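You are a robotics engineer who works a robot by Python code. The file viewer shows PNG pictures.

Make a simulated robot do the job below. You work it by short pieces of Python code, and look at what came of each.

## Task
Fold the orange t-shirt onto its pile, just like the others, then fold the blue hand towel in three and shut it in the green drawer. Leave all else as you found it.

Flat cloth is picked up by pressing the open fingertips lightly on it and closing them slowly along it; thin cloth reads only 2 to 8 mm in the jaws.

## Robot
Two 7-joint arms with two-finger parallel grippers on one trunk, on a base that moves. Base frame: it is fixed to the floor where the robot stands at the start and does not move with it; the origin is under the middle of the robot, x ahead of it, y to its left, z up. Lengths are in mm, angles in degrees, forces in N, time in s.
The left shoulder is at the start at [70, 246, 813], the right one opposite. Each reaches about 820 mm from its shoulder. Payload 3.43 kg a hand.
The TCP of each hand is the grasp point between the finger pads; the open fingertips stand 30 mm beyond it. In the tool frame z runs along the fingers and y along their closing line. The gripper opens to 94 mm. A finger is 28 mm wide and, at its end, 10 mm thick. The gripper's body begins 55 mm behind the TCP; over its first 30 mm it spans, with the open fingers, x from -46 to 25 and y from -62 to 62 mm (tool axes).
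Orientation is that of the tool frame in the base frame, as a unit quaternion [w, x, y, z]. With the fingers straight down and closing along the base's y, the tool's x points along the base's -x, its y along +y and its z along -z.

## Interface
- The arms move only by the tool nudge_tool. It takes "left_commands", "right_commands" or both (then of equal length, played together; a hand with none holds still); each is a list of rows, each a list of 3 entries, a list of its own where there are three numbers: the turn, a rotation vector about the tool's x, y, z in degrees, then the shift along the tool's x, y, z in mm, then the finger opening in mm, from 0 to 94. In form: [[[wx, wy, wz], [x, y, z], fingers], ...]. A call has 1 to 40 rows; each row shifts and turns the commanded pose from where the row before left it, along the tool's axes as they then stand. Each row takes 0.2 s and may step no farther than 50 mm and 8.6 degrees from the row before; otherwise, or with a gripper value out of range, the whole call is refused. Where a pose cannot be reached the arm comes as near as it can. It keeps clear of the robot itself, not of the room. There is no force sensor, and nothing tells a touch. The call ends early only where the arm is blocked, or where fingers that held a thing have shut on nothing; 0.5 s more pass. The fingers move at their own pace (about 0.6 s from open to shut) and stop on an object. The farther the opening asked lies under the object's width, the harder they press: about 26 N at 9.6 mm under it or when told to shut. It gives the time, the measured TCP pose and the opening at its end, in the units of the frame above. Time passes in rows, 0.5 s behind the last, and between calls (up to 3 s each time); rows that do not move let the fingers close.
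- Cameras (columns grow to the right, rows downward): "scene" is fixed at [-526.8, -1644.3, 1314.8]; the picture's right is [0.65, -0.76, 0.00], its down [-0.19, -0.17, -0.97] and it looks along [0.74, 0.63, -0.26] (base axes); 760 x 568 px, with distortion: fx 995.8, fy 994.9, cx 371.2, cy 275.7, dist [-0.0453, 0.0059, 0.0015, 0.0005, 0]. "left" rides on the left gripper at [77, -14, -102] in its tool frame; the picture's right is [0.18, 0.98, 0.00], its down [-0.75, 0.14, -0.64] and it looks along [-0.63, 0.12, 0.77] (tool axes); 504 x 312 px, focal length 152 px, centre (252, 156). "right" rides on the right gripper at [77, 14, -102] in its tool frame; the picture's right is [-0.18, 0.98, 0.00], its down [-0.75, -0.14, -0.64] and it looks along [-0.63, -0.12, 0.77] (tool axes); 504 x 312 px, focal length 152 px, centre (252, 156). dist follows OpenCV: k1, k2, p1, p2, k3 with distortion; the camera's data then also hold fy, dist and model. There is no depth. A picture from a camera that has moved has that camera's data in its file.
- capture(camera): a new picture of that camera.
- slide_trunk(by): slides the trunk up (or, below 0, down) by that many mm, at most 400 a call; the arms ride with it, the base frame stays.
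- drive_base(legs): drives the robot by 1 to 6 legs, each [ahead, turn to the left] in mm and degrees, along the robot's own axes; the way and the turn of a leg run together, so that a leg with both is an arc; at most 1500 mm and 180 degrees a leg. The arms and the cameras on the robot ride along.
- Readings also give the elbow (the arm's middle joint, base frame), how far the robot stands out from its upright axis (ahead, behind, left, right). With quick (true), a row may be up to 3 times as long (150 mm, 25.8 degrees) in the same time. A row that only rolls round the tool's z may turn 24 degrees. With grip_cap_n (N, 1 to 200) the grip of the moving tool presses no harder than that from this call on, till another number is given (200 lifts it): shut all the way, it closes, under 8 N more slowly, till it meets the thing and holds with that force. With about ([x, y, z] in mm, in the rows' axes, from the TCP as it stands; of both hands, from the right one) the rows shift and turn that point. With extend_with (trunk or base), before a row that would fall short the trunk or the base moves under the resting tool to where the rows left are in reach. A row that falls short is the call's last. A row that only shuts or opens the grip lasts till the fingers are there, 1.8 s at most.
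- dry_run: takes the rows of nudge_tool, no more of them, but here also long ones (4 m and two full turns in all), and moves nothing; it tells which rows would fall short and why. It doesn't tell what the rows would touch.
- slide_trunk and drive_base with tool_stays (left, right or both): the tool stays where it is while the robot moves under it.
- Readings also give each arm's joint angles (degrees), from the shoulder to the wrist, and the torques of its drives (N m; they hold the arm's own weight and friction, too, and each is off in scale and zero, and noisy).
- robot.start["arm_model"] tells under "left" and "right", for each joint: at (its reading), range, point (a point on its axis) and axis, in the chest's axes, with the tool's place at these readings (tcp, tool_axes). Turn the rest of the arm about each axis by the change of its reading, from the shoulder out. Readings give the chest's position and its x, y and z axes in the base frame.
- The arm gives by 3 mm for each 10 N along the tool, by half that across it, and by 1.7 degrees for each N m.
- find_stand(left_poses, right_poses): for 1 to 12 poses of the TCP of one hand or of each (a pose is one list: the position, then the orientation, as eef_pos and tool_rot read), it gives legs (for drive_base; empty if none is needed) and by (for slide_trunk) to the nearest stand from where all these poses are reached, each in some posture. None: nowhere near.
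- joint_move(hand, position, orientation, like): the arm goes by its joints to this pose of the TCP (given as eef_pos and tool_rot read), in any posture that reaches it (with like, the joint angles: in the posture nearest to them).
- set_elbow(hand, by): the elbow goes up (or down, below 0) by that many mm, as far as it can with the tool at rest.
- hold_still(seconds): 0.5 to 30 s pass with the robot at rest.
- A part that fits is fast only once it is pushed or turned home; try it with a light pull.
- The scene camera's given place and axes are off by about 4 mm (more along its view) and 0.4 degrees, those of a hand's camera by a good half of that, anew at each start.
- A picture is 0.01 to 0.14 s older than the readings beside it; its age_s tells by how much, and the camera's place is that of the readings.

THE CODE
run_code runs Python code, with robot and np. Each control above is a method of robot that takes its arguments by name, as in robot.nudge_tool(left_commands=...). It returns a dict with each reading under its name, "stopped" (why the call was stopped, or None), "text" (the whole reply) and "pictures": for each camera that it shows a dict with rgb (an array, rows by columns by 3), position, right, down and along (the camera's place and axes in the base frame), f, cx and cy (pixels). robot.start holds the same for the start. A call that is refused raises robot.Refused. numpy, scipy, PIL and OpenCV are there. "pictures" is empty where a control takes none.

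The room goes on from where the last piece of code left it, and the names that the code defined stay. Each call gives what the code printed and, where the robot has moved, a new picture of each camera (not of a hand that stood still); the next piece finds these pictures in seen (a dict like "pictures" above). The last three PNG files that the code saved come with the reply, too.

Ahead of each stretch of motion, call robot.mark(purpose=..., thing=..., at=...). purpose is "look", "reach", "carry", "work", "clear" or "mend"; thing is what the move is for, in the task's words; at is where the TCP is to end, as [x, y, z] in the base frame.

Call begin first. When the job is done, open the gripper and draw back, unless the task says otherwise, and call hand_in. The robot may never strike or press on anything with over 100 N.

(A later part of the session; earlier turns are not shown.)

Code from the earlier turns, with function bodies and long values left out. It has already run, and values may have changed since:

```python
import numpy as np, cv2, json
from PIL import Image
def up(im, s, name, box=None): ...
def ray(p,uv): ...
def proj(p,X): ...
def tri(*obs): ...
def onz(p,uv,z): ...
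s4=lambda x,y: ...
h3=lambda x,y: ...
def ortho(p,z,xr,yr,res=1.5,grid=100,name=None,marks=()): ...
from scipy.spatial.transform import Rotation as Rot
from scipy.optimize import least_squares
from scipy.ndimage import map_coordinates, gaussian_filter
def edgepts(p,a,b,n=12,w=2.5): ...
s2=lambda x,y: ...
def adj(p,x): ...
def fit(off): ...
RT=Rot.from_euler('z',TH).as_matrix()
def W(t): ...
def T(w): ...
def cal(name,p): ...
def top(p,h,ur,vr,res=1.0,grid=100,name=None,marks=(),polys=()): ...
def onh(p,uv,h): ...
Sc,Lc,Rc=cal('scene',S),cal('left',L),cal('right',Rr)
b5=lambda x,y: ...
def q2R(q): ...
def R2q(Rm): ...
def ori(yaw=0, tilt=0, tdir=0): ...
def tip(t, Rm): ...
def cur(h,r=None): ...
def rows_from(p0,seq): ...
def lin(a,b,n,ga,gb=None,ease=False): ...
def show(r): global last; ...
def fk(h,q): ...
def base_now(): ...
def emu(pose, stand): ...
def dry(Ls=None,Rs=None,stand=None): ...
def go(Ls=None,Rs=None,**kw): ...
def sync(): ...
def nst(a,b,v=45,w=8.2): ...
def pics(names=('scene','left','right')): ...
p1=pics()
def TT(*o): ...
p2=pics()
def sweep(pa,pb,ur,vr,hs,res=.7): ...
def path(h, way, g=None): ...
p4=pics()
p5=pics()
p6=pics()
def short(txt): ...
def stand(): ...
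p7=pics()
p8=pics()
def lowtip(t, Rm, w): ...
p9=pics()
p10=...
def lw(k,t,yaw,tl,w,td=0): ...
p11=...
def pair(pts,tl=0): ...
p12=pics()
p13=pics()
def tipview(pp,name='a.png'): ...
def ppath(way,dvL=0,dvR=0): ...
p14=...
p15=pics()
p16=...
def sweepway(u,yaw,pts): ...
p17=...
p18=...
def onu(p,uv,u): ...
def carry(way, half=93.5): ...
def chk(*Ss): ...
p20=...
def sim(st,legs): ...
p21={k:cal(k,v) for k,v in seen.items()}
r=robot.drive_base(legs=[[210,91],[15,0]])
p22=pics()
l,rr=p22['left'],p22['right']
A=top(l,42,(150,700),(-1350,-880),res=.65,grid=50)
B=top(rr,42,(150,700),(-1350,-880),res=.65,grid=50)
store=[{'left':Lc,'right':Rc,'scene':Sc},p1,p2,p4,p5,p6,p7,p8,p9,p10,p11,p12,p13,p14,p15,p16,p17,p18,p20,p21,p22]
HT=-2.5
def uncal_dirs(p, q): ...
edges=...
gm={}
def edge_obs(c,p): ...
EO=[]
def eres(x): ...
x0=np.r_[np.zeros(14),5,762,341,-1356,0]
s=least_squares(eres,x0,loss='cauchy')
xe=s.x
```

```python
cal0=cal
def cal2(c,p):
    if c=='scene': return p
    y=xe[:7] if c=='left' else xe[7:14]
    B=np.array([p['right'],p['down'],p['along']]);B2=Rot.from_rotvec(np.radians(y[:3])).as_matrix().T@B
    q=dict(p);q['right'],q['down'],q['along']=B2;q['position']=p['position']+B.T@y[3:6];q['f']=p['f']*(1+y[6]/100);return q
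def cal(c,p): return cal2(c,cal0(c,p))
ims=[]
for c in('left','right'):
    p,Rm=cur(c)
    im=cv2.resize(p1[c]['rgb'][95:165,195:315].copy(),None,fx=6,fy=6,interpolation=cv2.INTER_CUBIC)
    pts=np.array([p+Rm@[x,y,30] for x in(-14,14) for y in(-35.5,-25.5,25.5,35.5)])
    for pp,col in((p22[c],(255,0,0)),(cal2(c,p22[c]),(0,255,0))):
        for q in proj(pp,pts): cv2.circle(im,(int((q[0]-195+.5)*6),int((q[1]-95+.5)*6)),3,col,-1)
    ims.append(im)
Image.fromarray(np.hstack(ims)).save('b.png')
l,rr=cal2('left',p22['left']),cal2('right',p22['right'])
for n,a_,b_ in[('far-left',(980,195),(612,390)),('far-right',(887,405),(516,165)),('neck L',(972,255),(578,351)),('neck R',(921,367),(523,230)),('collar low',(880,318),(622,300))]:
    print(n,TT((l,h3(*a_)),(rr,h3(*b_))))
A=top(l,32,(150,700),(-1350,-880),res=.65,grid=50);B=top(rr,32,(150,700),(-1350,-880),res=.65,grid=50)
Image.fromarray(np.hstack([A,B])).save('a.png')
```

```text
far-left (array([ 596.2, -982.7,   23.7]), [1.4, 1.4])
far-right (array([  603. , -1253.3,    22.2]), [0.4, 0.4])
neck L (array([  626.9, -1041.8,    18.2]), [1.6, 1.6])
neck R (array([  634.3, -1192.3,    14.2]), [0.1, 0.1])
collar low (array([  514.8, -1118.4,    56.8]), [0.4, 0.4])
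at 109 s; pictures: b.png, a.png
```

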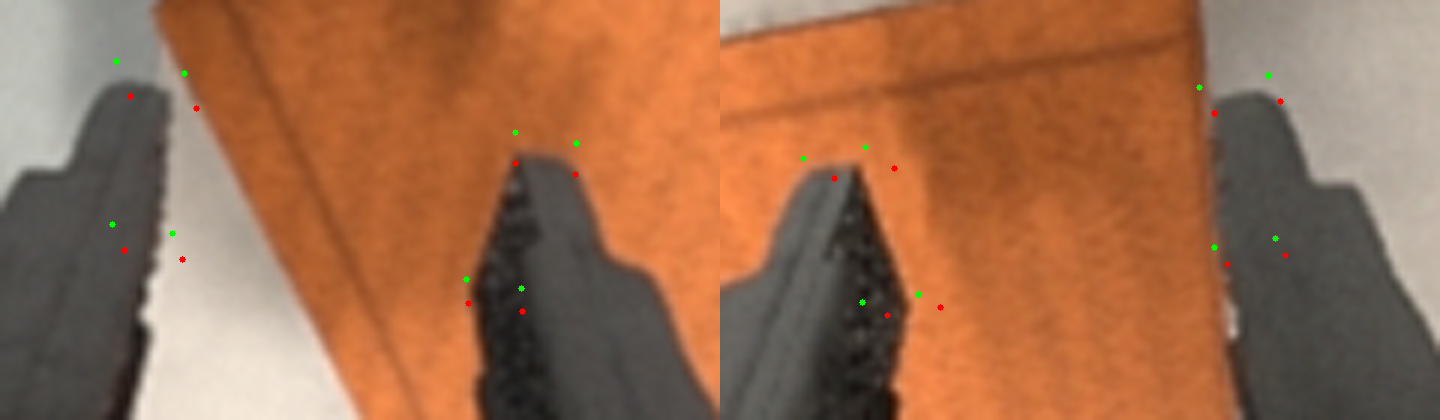

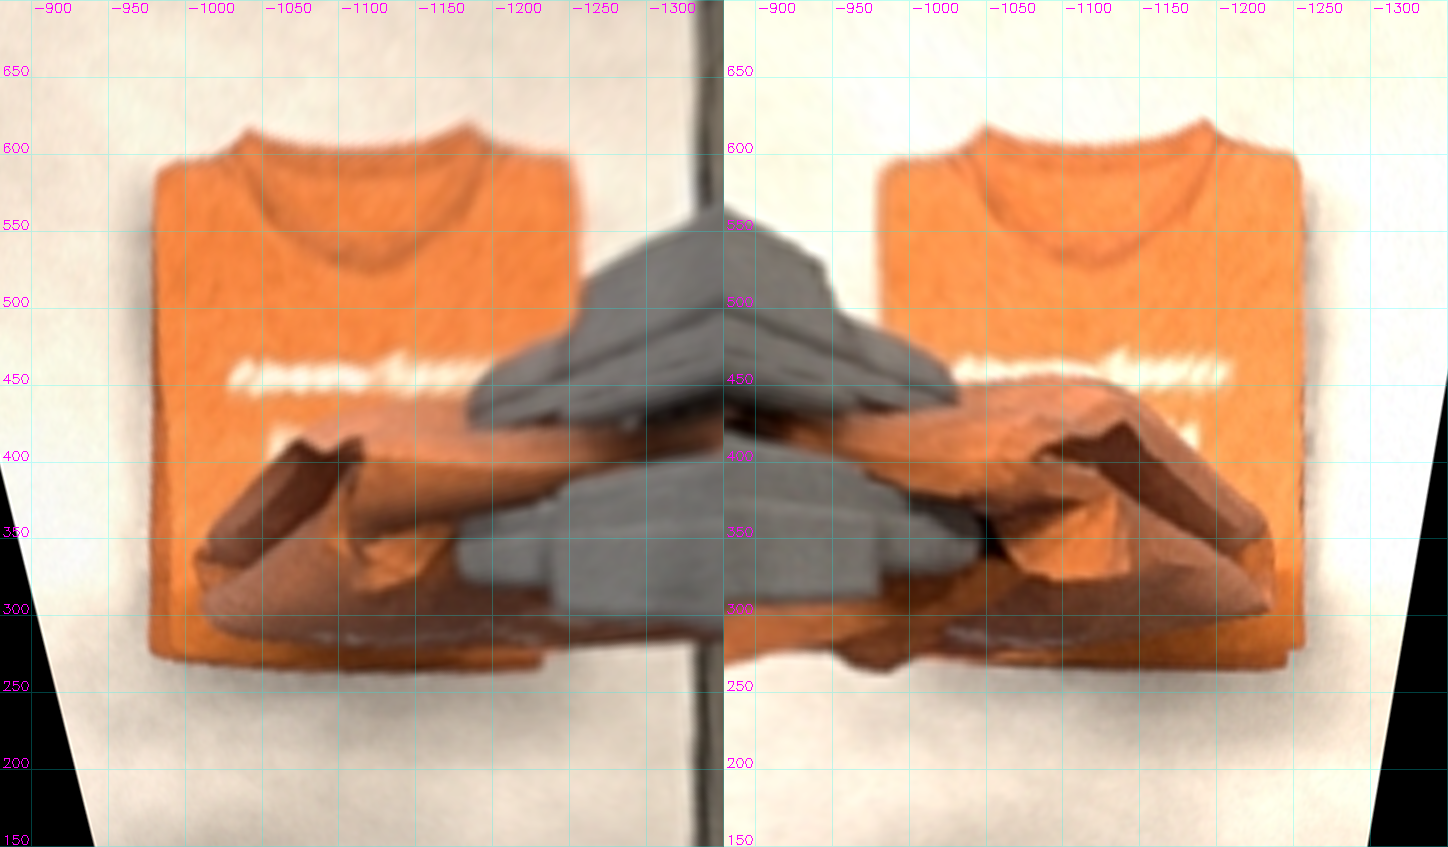

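```python
Ls,Rs=carry([(4,(238,-1118,325),90.5,4),(6,(250,-1118,300),90.5,4),(8,(305,-1118,272),90.5,6),(12,(405,-1118,208),90.5,9)])
if chk(Ls,Rs):
    robot.mark(purpose='carry',thing='orange t-shirt',at=list(map(float,Ls[-1][0])))
    r=go(Ls,Rs)
    p23=pics()
    A=top(p23['left'],45,(150,700),(-1350,-880),res=.65,grid=50);B=top(p23['right'],45,(150,700),(-1350,-880),res=.65,grid=50)
    Image.fromarray(np.hstack([A,B])).save('a.png');up(p23['scene']['rgb'],6,'b.png',(600,230,760,380))
```

```text
left max step 34.3 2.1; right max step 34.3 2.0; every row is in reach
t 112.0 stopped None base [428.5, -991.6, 3.3] chest z 1101.4 out [600.0, 270.0, 390.0, 440.0]
left tip [  403.7 -1024.8   208.6] grip 10.3 elbow [ 174. -753.  449.] q [130.3, 19.2, 61.3, 84.8, -30.6, -93.7, -2.3] tq [15.93, 0.97, 5.83, -5.03, -0.09, 0.18, 0.25]
right tip [  405.2 -1211.1   208.4] grip 8.9 elbow [  149. -1443.   325.] q [99.2, 31.3, 101.7, 86.0, -45.8, -126.2, 3.9] tq [15.87, -0.35, 8.28, -1.3, -0.29, -0.18, -0.05]
left err(table axes) [-0.5 -0.3  0.6] deg [-0.   0.1 -0.3]
right err(table axes) [-0.7  0.5  0.4] deg [-0.1 -0.2  0. ]
at 113 s; pictures: scene, right, left, a.png, b.png
```

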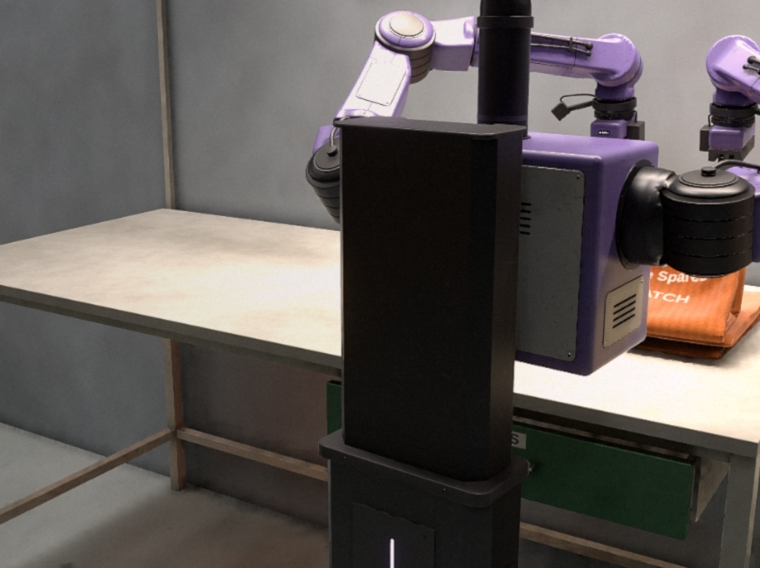

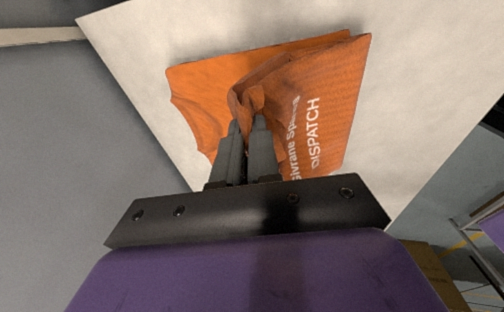

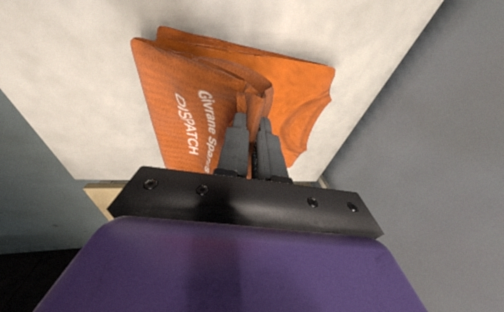

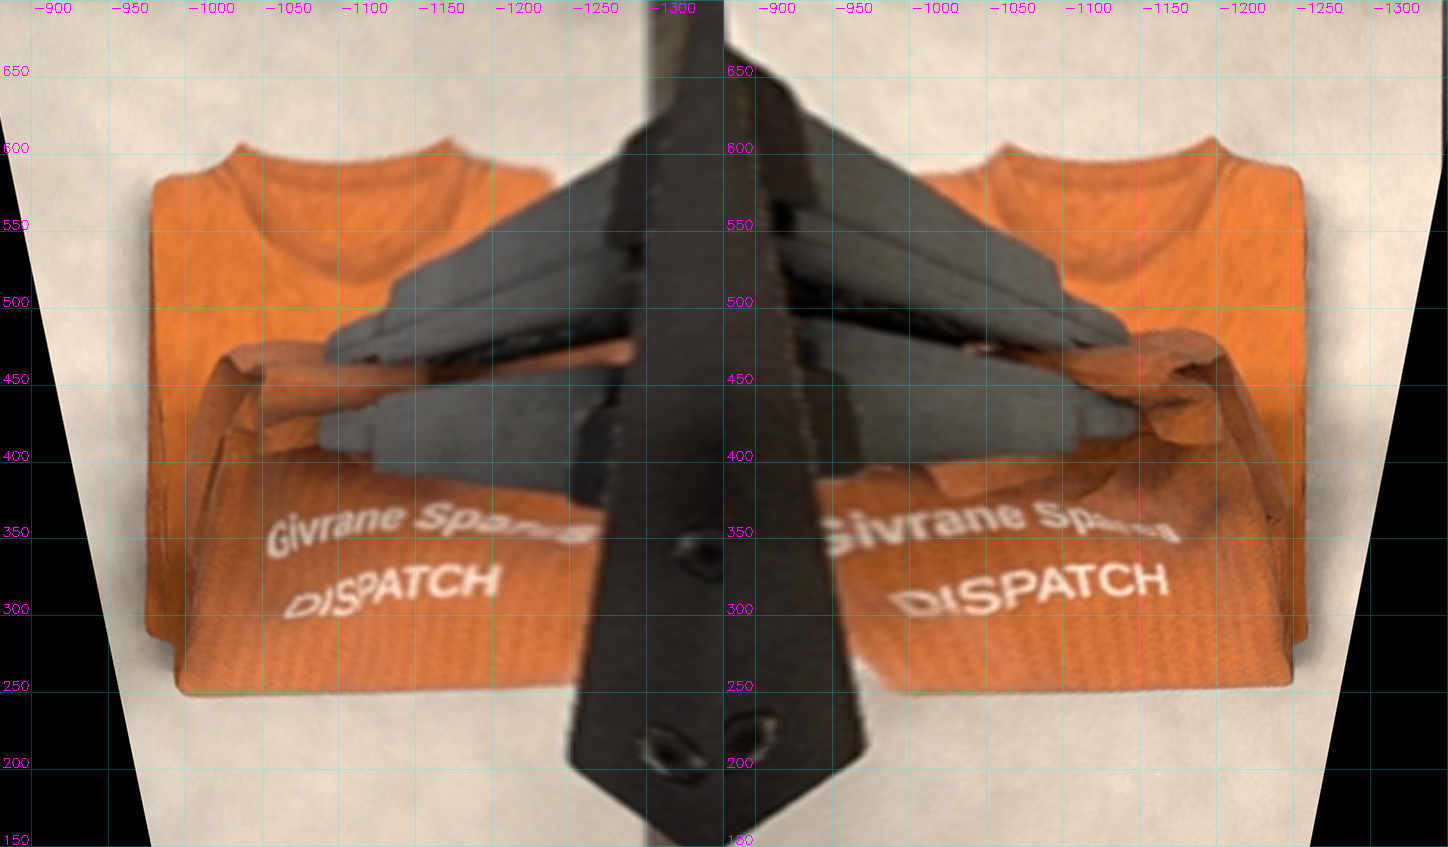

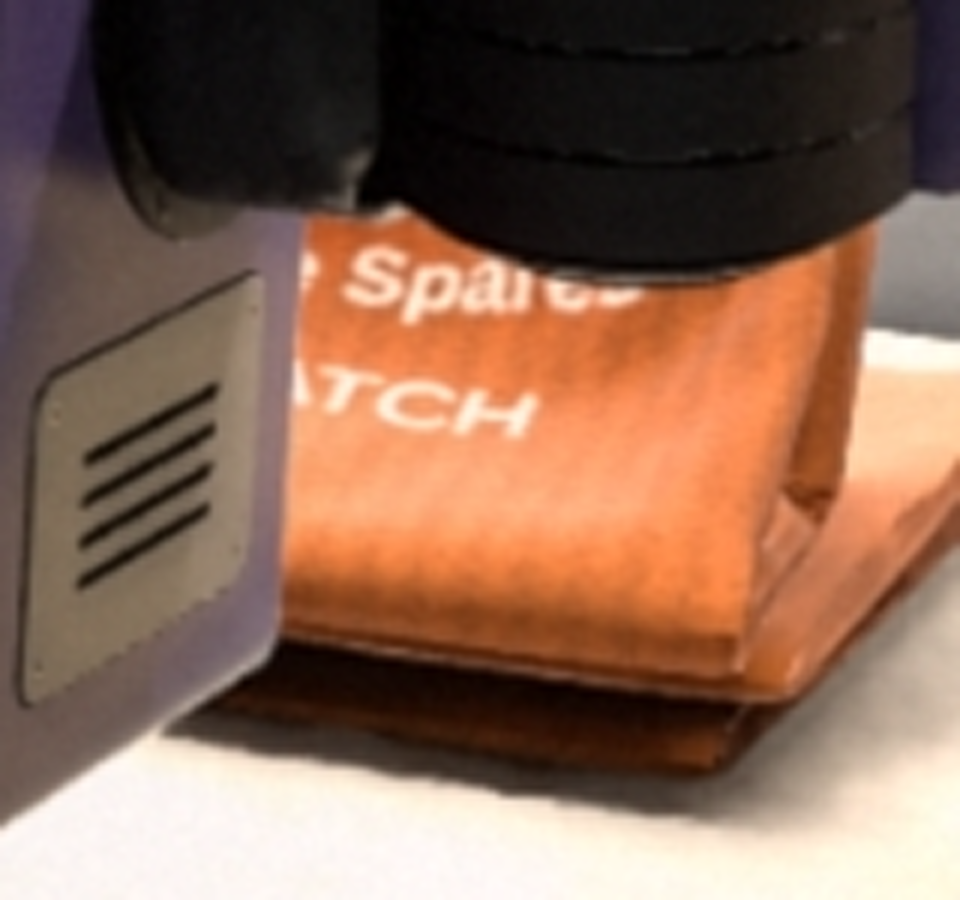

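```python
Ls,Rs=carry([(3,(470,-1118,205),90.5,11),(6,(520,-1118,160),90.5,13),(9,(543,-1118,102),90.5,15),(12,(548,-1118,60),90.5,15)])
if chk(Ls,Rs):
    robot.mark(purpose='carry',thing='orange t-shirt',at=list(map(float,Ls[-1][0])))
    r=go(Ls,Rs)
    p24=pics()
    A=top(p24['left'],45,(200,700),(-1350,-880),res=.65,grid=50);B=top(p24['right'],45,(200,700),(-1350,-880),res=.65,grid=50)
    Image.fromarray(np.hstack([A,B])).save('a.png');up(p24['scene']['rgb'],6,'b.png',(600,230,760,380));tipview(p24,'c.png')
```

```text
left max step 24.6 0.7; right max step 24.6 0.7; every row is in reach
t 115.4 stopped None base [428.5, -991.6, 3.3] chest z 1101.4 out [730.0, 270.0, 330.0, 350.0]
left tip [  547.1 -1024.8    63.2] grip 10.3 elbow [ 228. -824.  336.] q [104.8, 6.0, 57.4, 51.3, -47.7, -77.7, -22.0] tq [17.55, -0.74, 3.71, -3.13, -0.01, 0.32, 0.16]
right tip [  547.9 -1211.4    62. ] grip 8.9 elbow [  187. -1353.   254.] q [84.0, 12.1, 102.8, 47.9, -79.8, -97.6, -30.6] tq [17.2, 0.32, 4.87, 1.51, -0.26, 0.05, -0.09]
left err(table axes) [-0.3 -0.3  3.1] deg [-0.  -0.3 -0.2]
right err(table axes) [-1.   0.1  2. ] deg [-0.  -0.2 -0.1]
at 117 s; pictures: scene, right, left, a.png, b.png, c.png
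```

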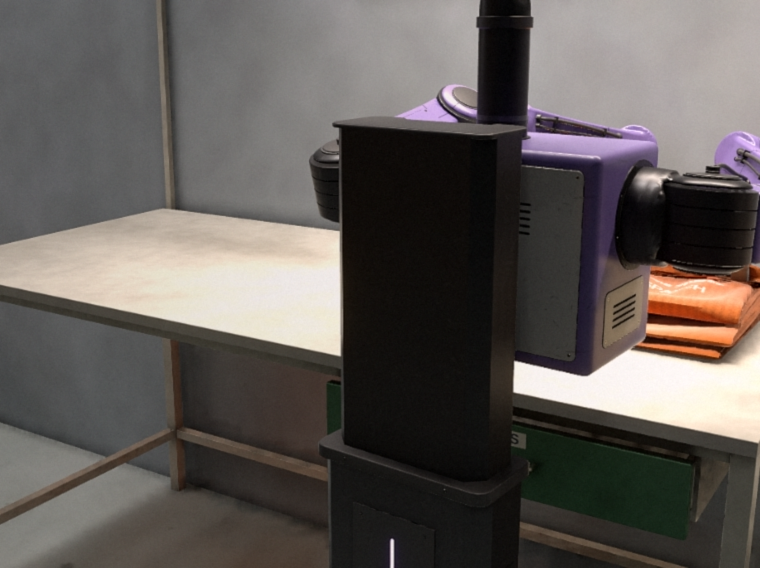

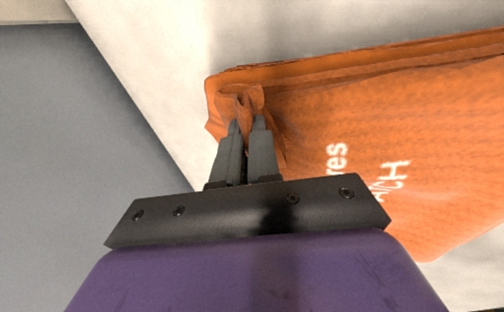

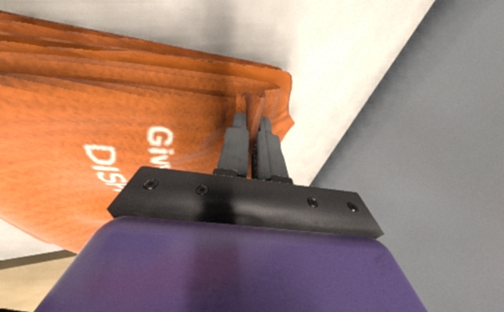

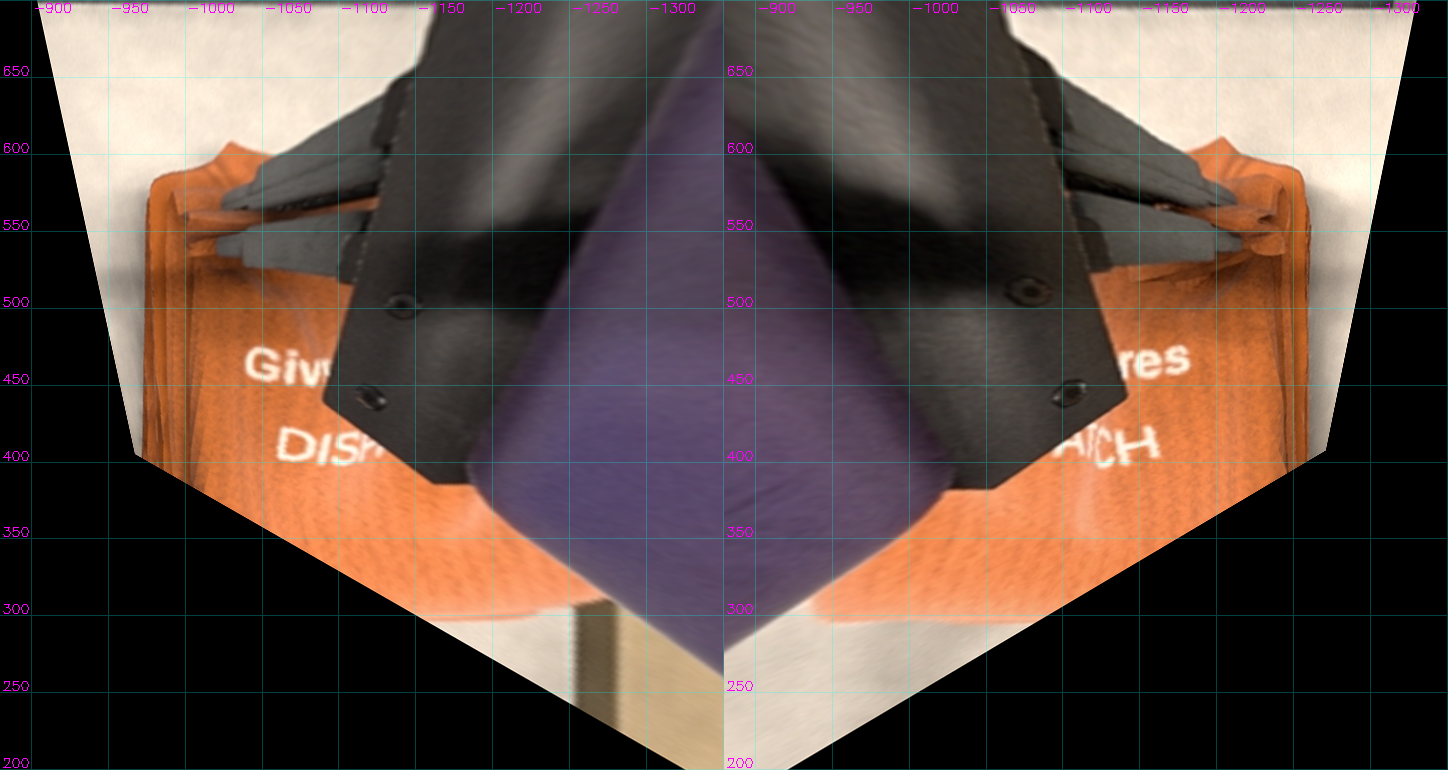

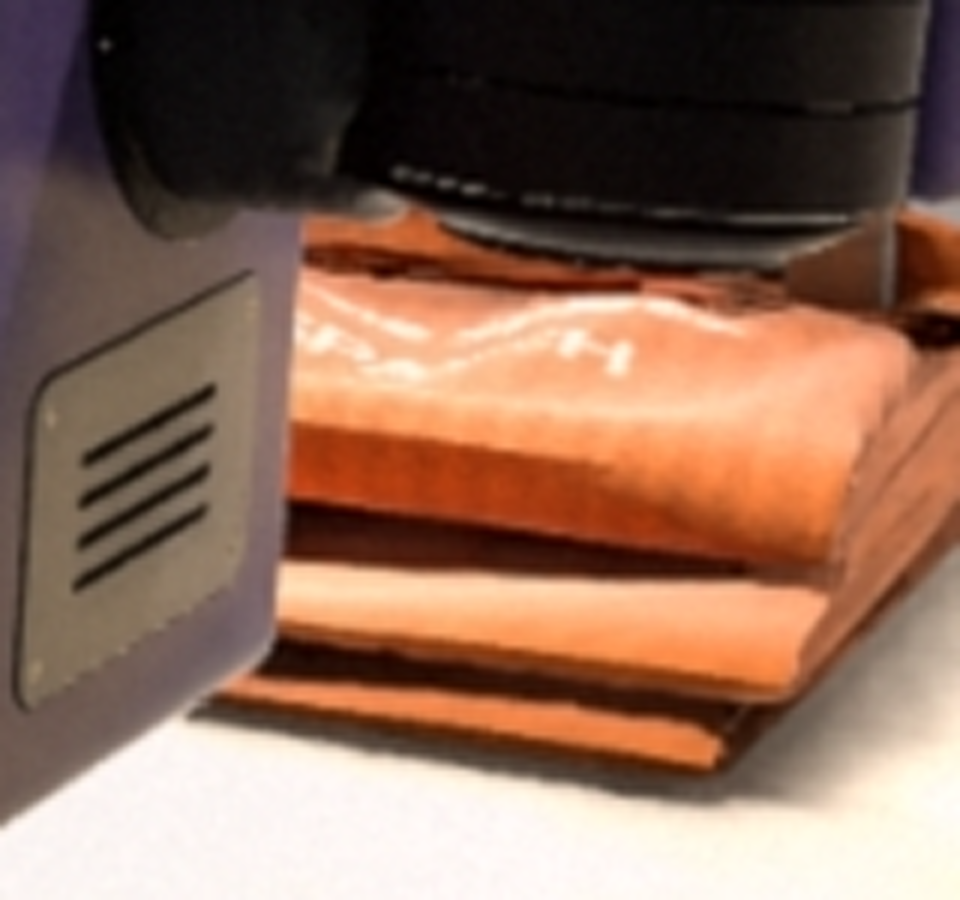

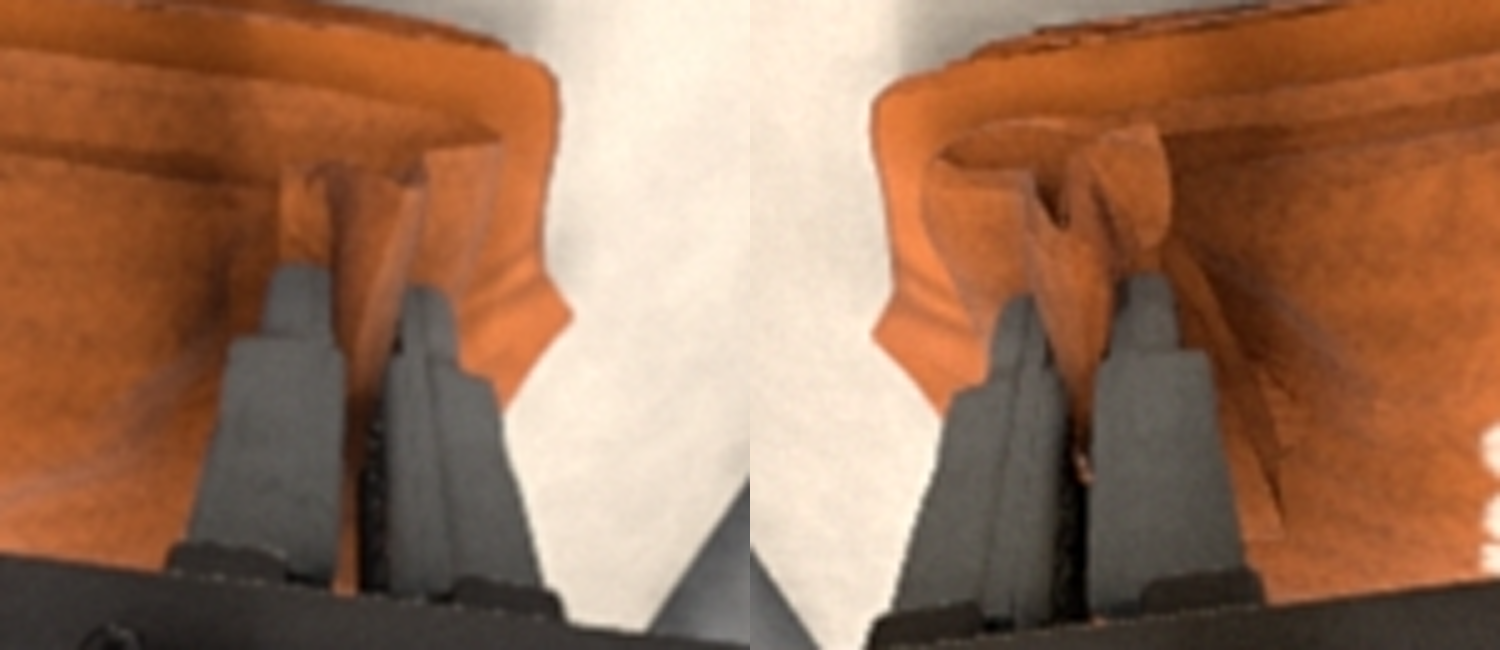

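```python
def onv(p,uv,v):
    o,d=ray(p,uv);o=T(o);d=d@RT;return (o+d*(v-o[1])/d[1]).round()
b6=lambda x,y:((x+.5)/6-.5+600,(y+.5)/6-.5+230)
s=p24['scene']
print('packet NR',[onv(s,b6(828,555),v) for v in(-1240,-1250)],'pile NR',[onv(s,b6(797,680),v) for v in(-1250,-1258)],'before',[onv(p23['scene'],b6(745,655),v) for v in(-1240,-1250)])
def tp(p,u,v,h): return proj(p,W((u,v,h)))
print('H by right+scene',TT((p24['right'],(396,167)),(s,b6(625,360))))
print('fold silhouettes',[onh(p24['right'],(430,262),h) for h in(65,75,85)],[onh(p24['left'],(50,241),h) for h in(65,75,85)])
up(p24['right']['rgb'],3,'a.png');up(p24['left']['rgb'],3,'b.png')
```

```text
packet NR [array([  406., -1240.,    26.]), array([  355., -1250.,    42.])] pile NR [array([  330., -1250.,    15.]), array([  290., -1258.,    27.])] before [array([  314., -1240.,    24.]), array([  266., -1250.,    39.])]
H by right+scene (array([  425.9, -1177.1,    67.8]), [1.5, 1.5])
fold silhouettes [array([ 326., -995.,   65.]), array([  340., -1020.,    75.]), array([  355., -1044.,    85.])] [array([  333., -1184.,    65.]), array([  346., -1165.,    75.]), array([  360., -1147.,    85.])]
at 117 s; pictures: a.png, b.png
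```

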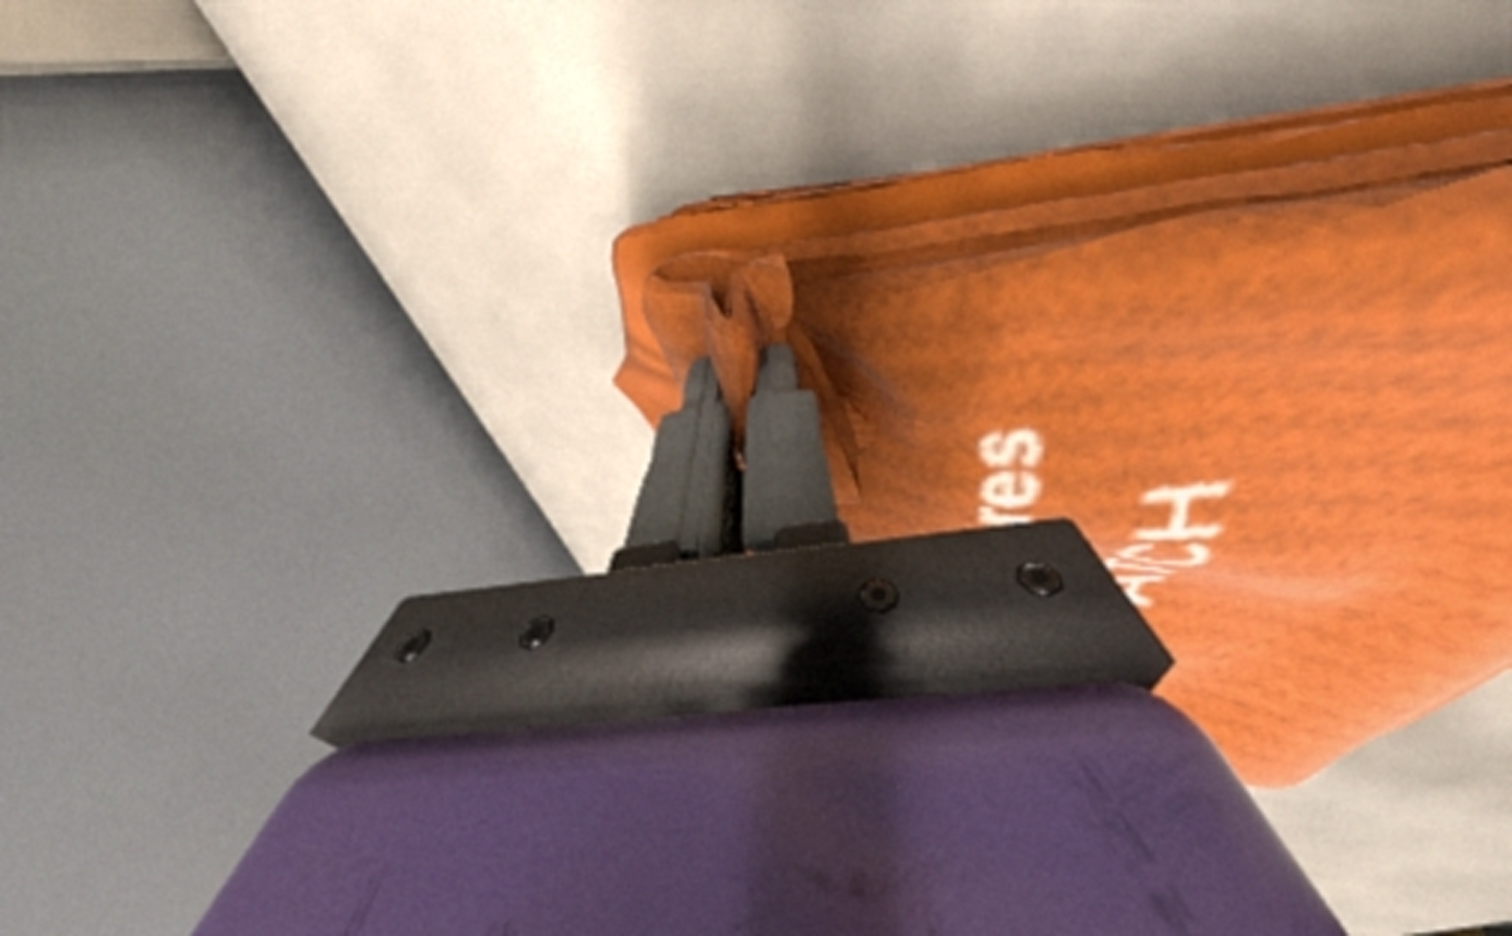

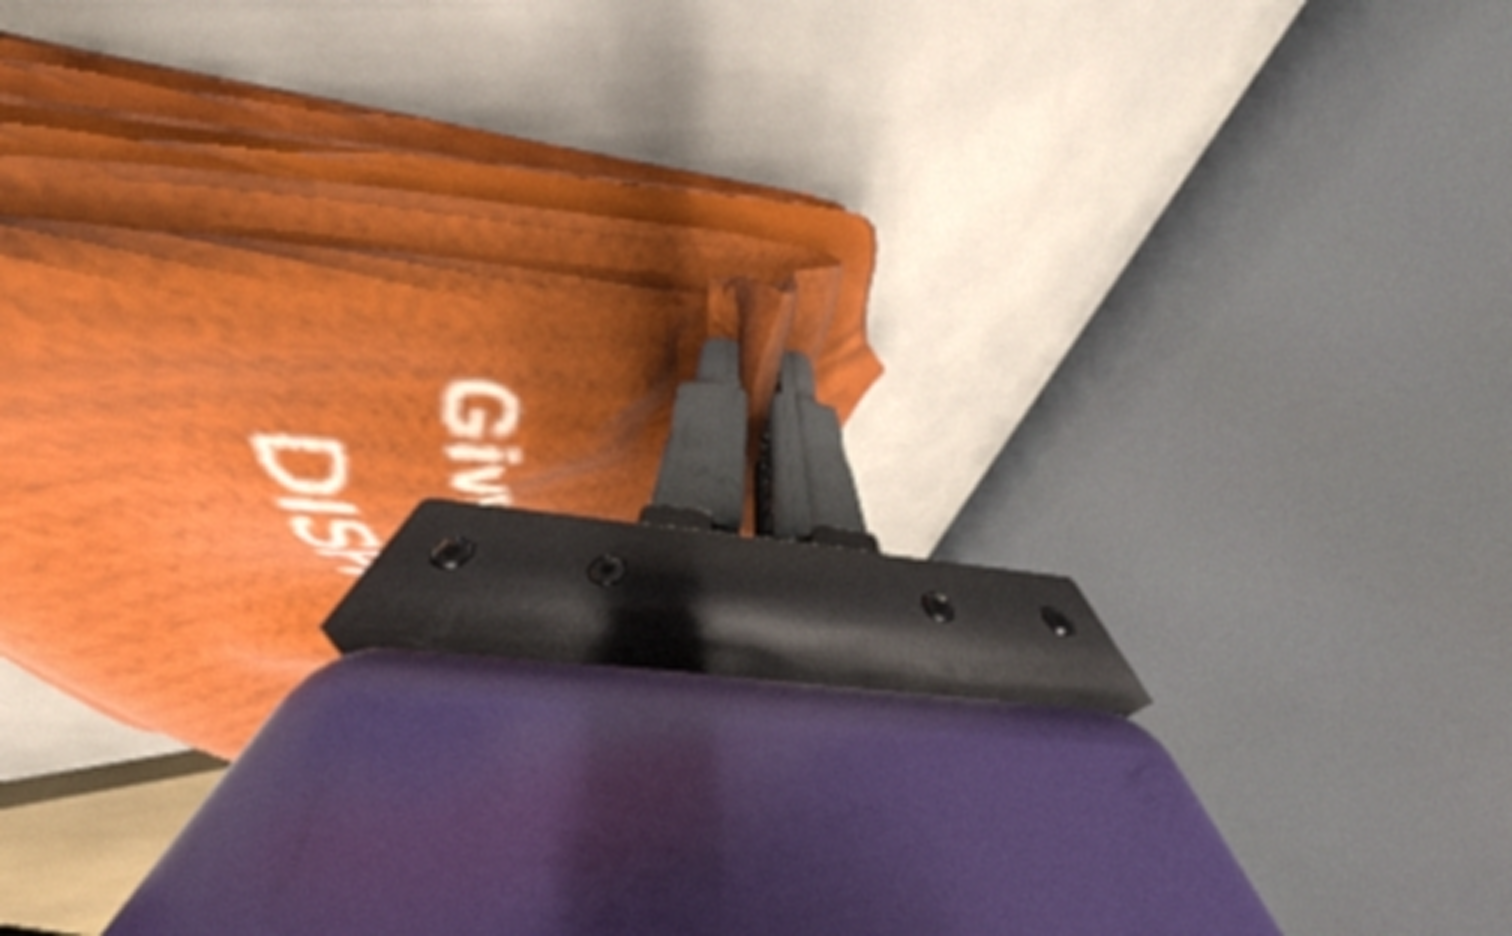

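```python
Ls,Rs=carry([(1,(545,-1118,68),90.5,15),(6,(498,-1118,70),90.5,8)])
if chk(Ls,Rs):
    robot.mark(purpose='mend',thing='orange t-shirt',at=list(map(float,Ls[-1][0])))
    r=go(Ls,Rs)
    p25=pics()
    A=top(p25['left'],65,(200,700),(-1350,-880),res=.65,grid=50);B=top(p25['right'],65,(200,700),(-1350,-880),res=.65,grid=50)
    Image.fromarray(np.hstack([A,B])).save('a.png');up(p25['scene']['rgb'],6,'b.png',(600,230,760,380))
```

```text
left max step 12.9 1.4; right max step 12.9 1.4; every row is in reach
t 121.8 stopped None base [428.5, -991.6, 3.3] chest z 1100.8 out [700.0, 270.0, 350.0, 380.0]
left tip [  497.3 -1025.2    71. ] grip 10.3 elbow [ 225. -801.  356.] q [108.8, 10.4, 58.5, 61.9, -42.1, -83.5, -16.3] tq [18.74, -0.59, 5.43, -3.34, 0.18, 0.0, 0.2]
right tip [  499.4 -1211.9    70.8] grip 8.9 elbow [  180. -1382.   253.] q [83.9, 18.0, 103.5, 59.8, -70.3, -109.7, -20.1] tq [18.18, -0.55, 6.5, 0.98, -0.05, -0.31, -0.07]
left err(table axes) [ 0.  -0.7  1. ] deg [ 0.  -0.3 -0.1]
right err(table axes) [ 0.4 -0.4  0.8] deg [ 0.  -0.3  0.2]
at 122 s; pictures: scene, right, left, a.png, b.png
```

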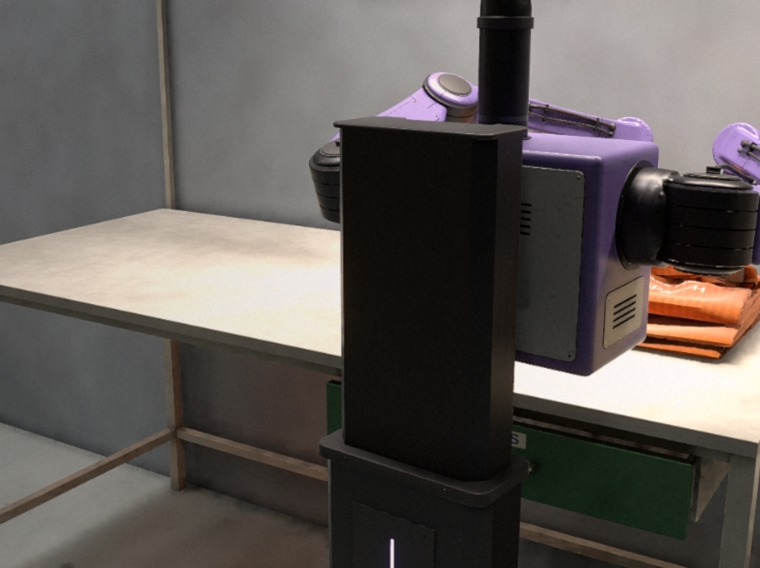

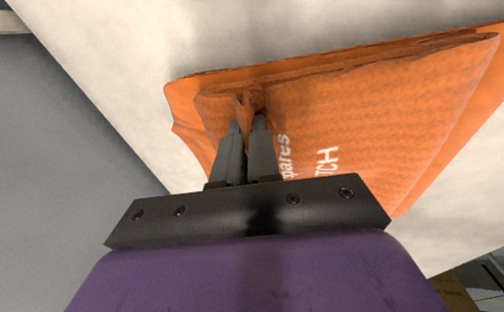

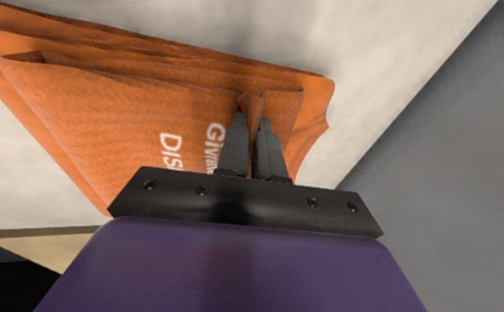

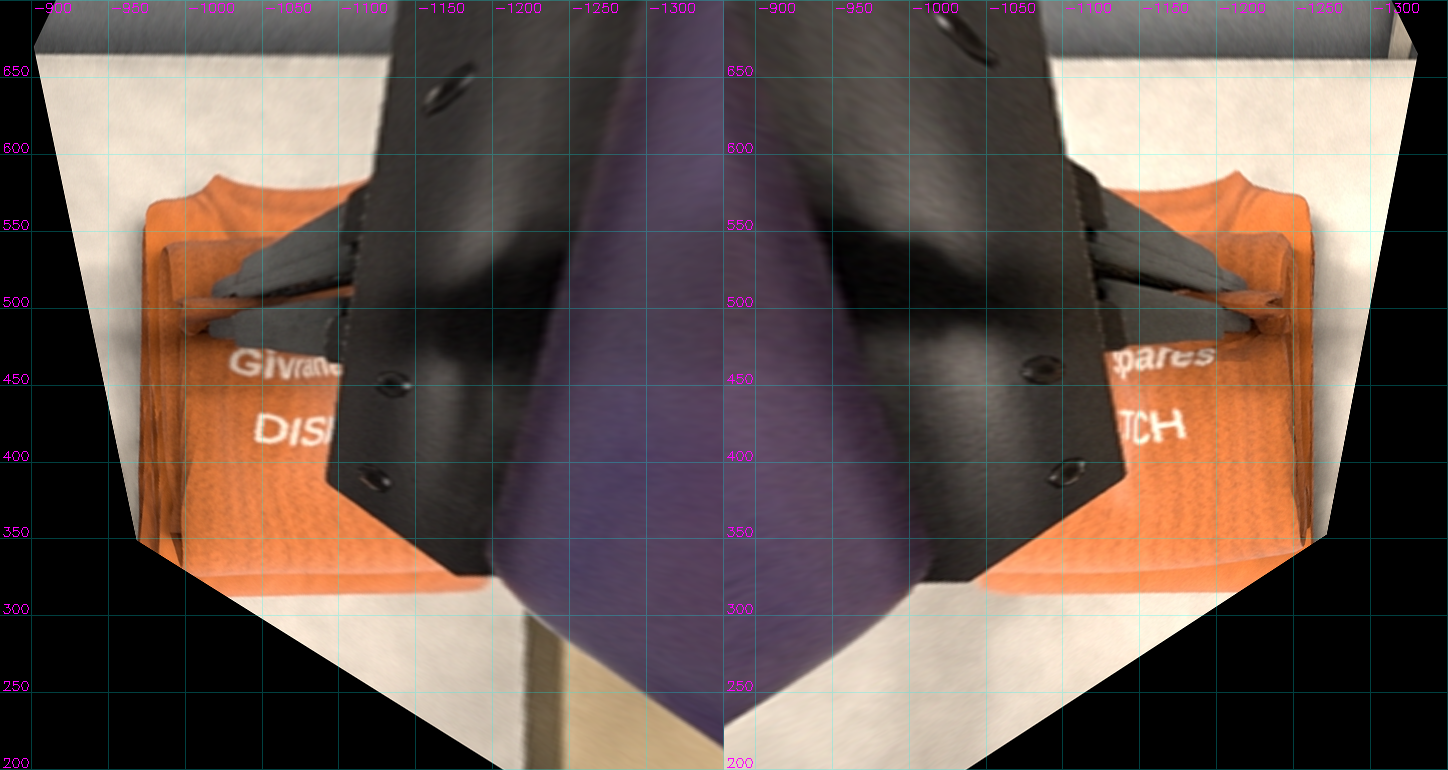

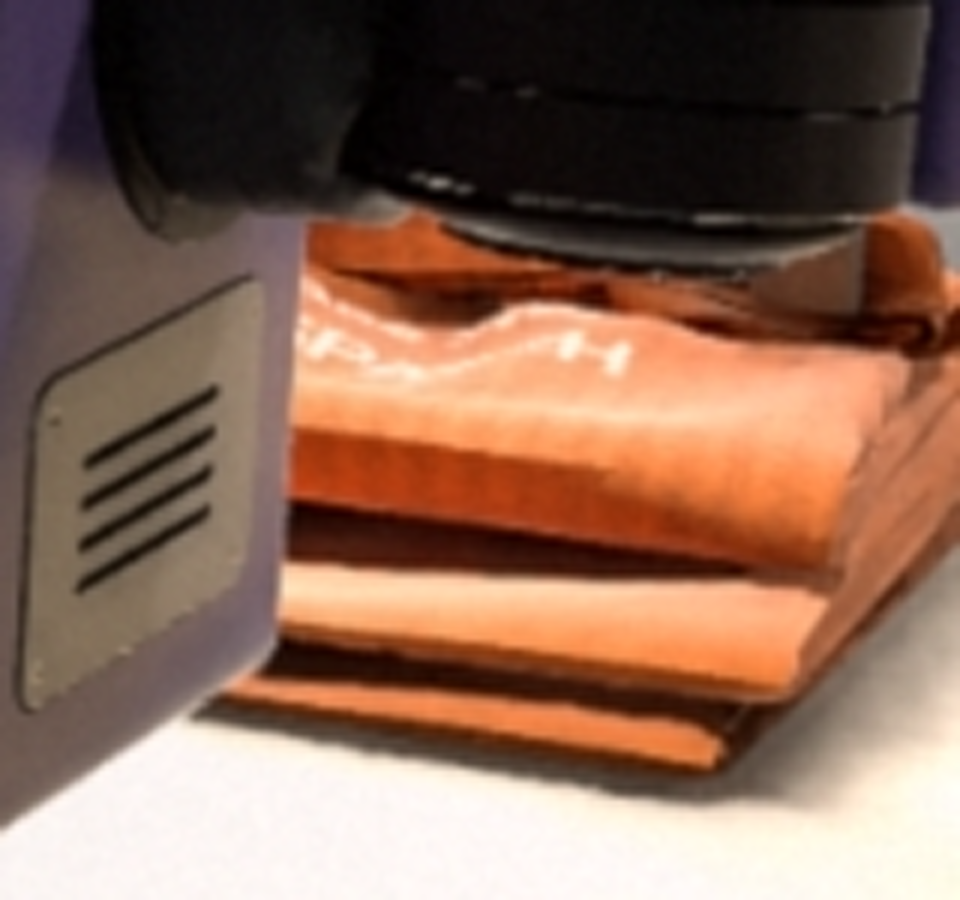

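```python
Ls,Rs=carry([(3,(455,-1118,150),90.5,7),(7,(350,-1118,255),90.5,5),(11,(250,-1118,335),90.5,4),(13,(240,-1118,332),90.5,4),(15,(242,-1118,320),90.5,4),(17,(256,-1118,298),90.5,4),(19,(308,-1118,270),90.5,4),(23,(402,-1118,203),90.5,4),(26,(452,-1118,143),90.5,4),(28,(474,-1118,98),90.5,4)])
if chk(Ls,Rs):
    robot.mark(purpose='mend',thing='orange t-shirt',at=list(map(float,Ls[-1][0])))
    r=go(Ls,Rs)
    p26=pics()
    A=top(p26['left'],60,(200,700),(-1350,-880),res=.65,grid=50);B=top(p26['right'],60,(200,700),(-1350,-880),res=.65,grid=50)
    Image.fromarray(np.hstack([A,B])).save('a.png');up(p26['scene']['rgb'],6,'b.png',(600,230,760,380))
```

```text
left max step 39.9 0.5; right max step 39.9 0.5; every row is in reach
t 128.1 stopped None base [428.5, -991.6, 3.3] chest z 1101.0 out [680.0, 270.0, 360.0, 390.0]
left tip [  472.8 -1025.     98.7] grip 10.3 elbow [ 218. -794.  373.] q [112.3, 11.8, 59.3, 64.8, -35.5, -89.5, -14.1] tq [18.74, 0.53, 5.69, -3.64, -0.15, 0.32, 0.26]
right tip [  474.3 -1211.5    98.9] grip 8.9 elbow [  177. -1390.   271.] q [87.6, 19.6, 101.8, 62.7, -60.2, -117.5, -14.1] tq [18.0, 0.29, 6.78, 0.81, -0.29, -0.04, 0.02]
left err(table axes) [-0.6 -0.5  0.7] deg [-0.1 -0.3 -0.2]
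right err(table axes) [-0.6  0.   0.9] deg [-0.1 -0.1  0.2]
at 128 s; pictures: scene, right, left, a.png, b.png
```

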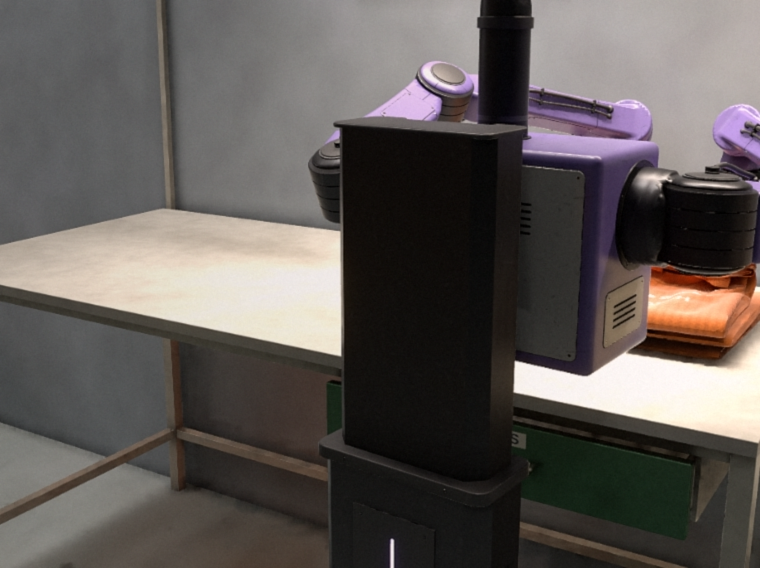

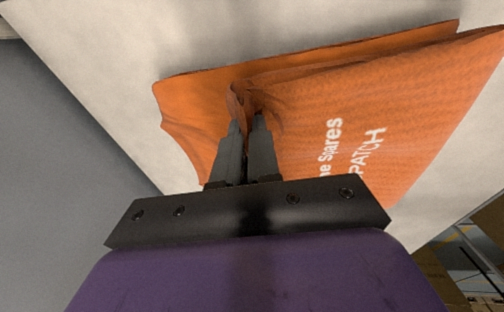

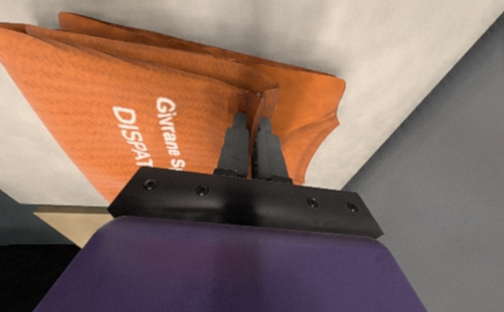

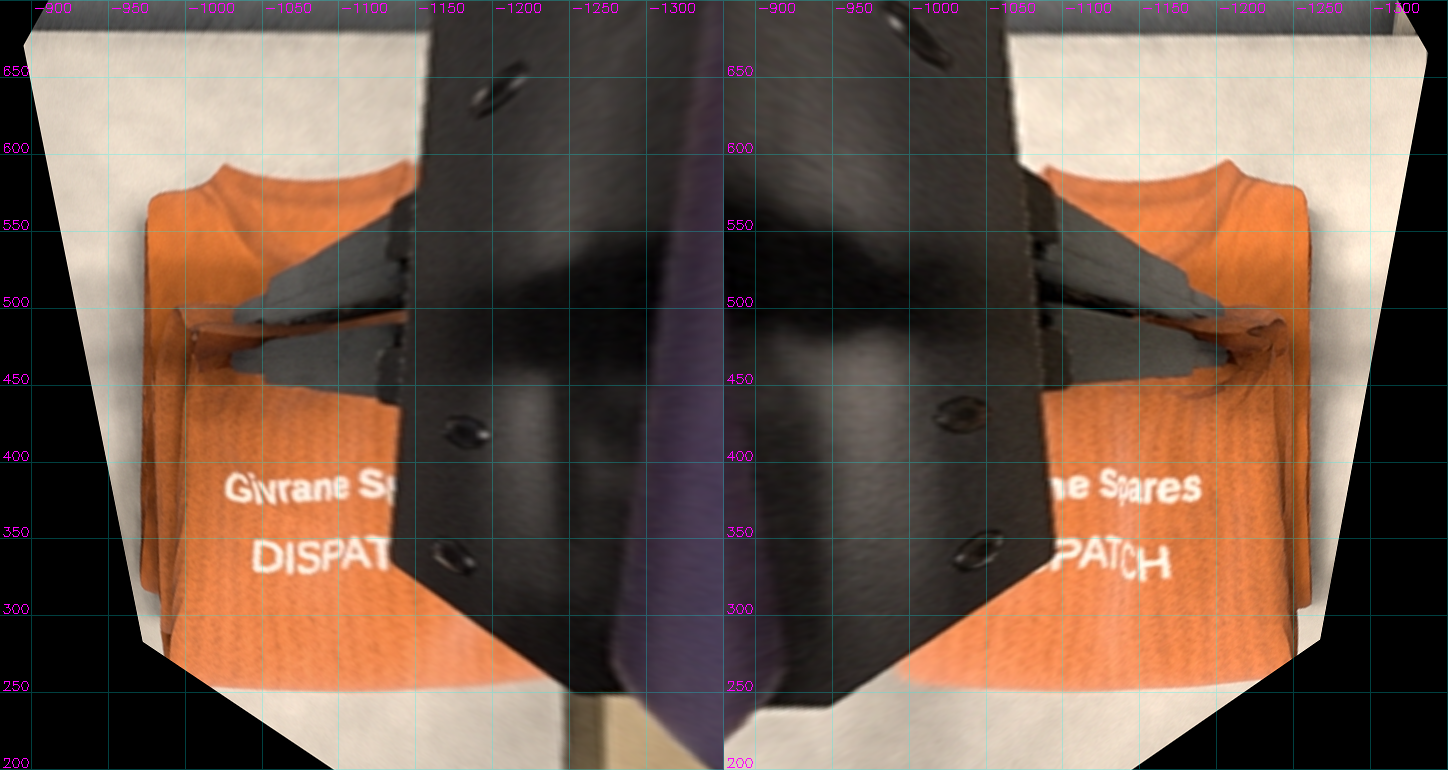

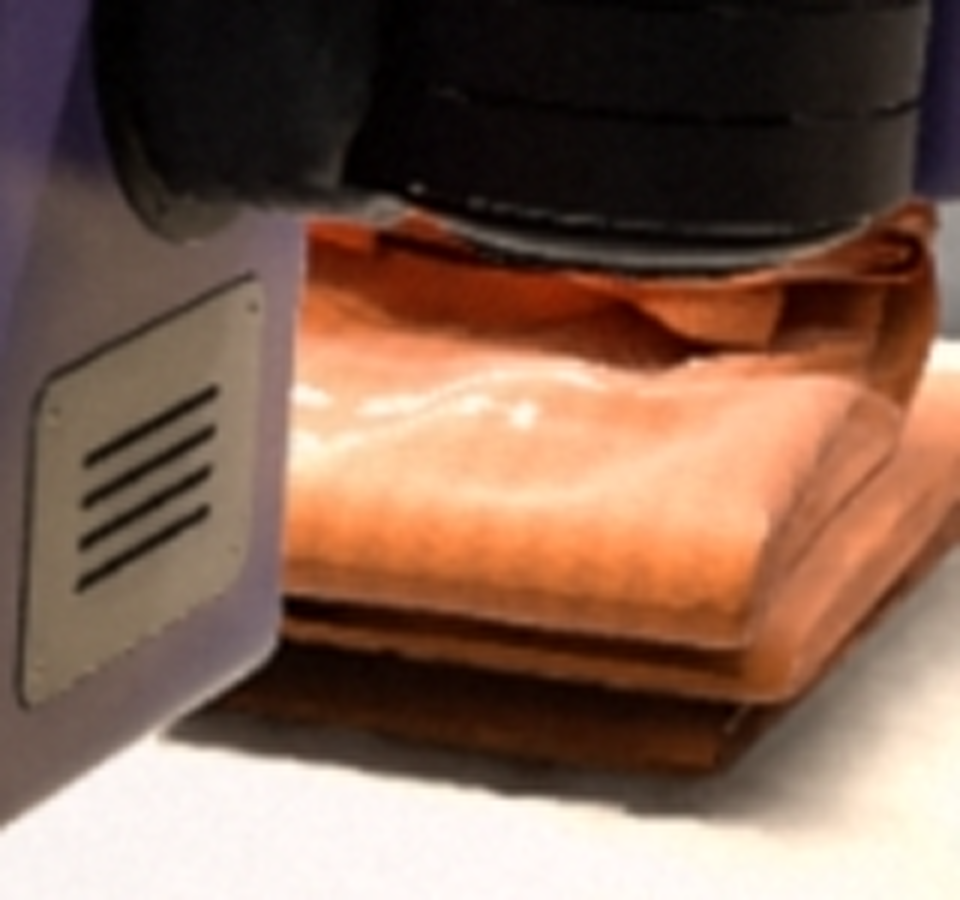

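```python
def sweepu(v,yaw,pts):
    out=[]
    for k,u,h,tl,w in pts:
        Rm=ori(yaw,tl,0);y=RT.T@Rm[:,1];y=y if y[0]<0 else -y
        out.append((k,np.array([u,v,h])-y*(w/2+5)+[0,0,5*abs(y[2])],Rm,w))
    return out
pts=[(5,450,66,10,66),(6,452,62,13,66),(11,540,60,28,66),(15,615,55,42,62),(17,610,100,38,62)]
Ls=path('left',[(2,(486,-1024.5,76),ori(-89.5,3),0),(3,(486,-1024.5,76),ori(-89.5,5),28)]+sweepu(-1024.5,-89.5,pts))
Rs=path('right',[(2,(487,-1211.5,76),ori(90.5,3),0),(3,(487,-1211.5,76),ori(90.5,5),28)]+sweepu(-1211.5,90.5,pts))
if chk(Ls,Rs):
    robot.mark(purpose='work',thing='orange t-shirt',at=list(map(float,Ls[-1][0])))
    r=go(Ls,Rs)
    p27=pics()
    A=top(p27['left'],55,(200,700),(-1350,-880),res=.65,grid=50);B=top(p27['right'],55,(200,700),(-1350,-880),res=.65,grid=50)
    Image.fromarray(np.hstack([A,B])).save('a.png');up(p27['scene']['rgb'],6,'b.png',(600,230,760,380))
```

```text
left max step 28.9 3.5; right max step 28.9 3.5; every row is in reach
t 132.5 stopped None base [428.5, -991.6, 3.3] chest z 1101.5 out [830.0, 270.0, 320.0, 340.0]
left tip [  638.5 -1025.1   125.2] grip 62.6 elbow [ 226. -839.  341.] q [106.0, 3.0, 55.5, 44.6, -67.3, -60.5, -22.7] tq [21.35, -0.65, 3.97, -4.48, -0.29, 0.44, 0.18]
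right tip [  638.1 -1210.8   125.8] grip 62.9 elbow [  191. -1334.   267.] q [86.4, 8.4, 105.0, 41.0, -100.7, -73.8, -40.0] tq [20.27, -0.98, 5.32, 1.52, -0.28, 0.46, -0.02]
left err(table axes) [ 0.1 -0.9 -0.1] deg [ 0.1 -0.2 -0.1]
right err(table axes) [-0.4  0.3  0.5] deg [ 0.1 -0.2  0. ]
at 133 s; pictures: scene, right, left, a.png, b.png
```

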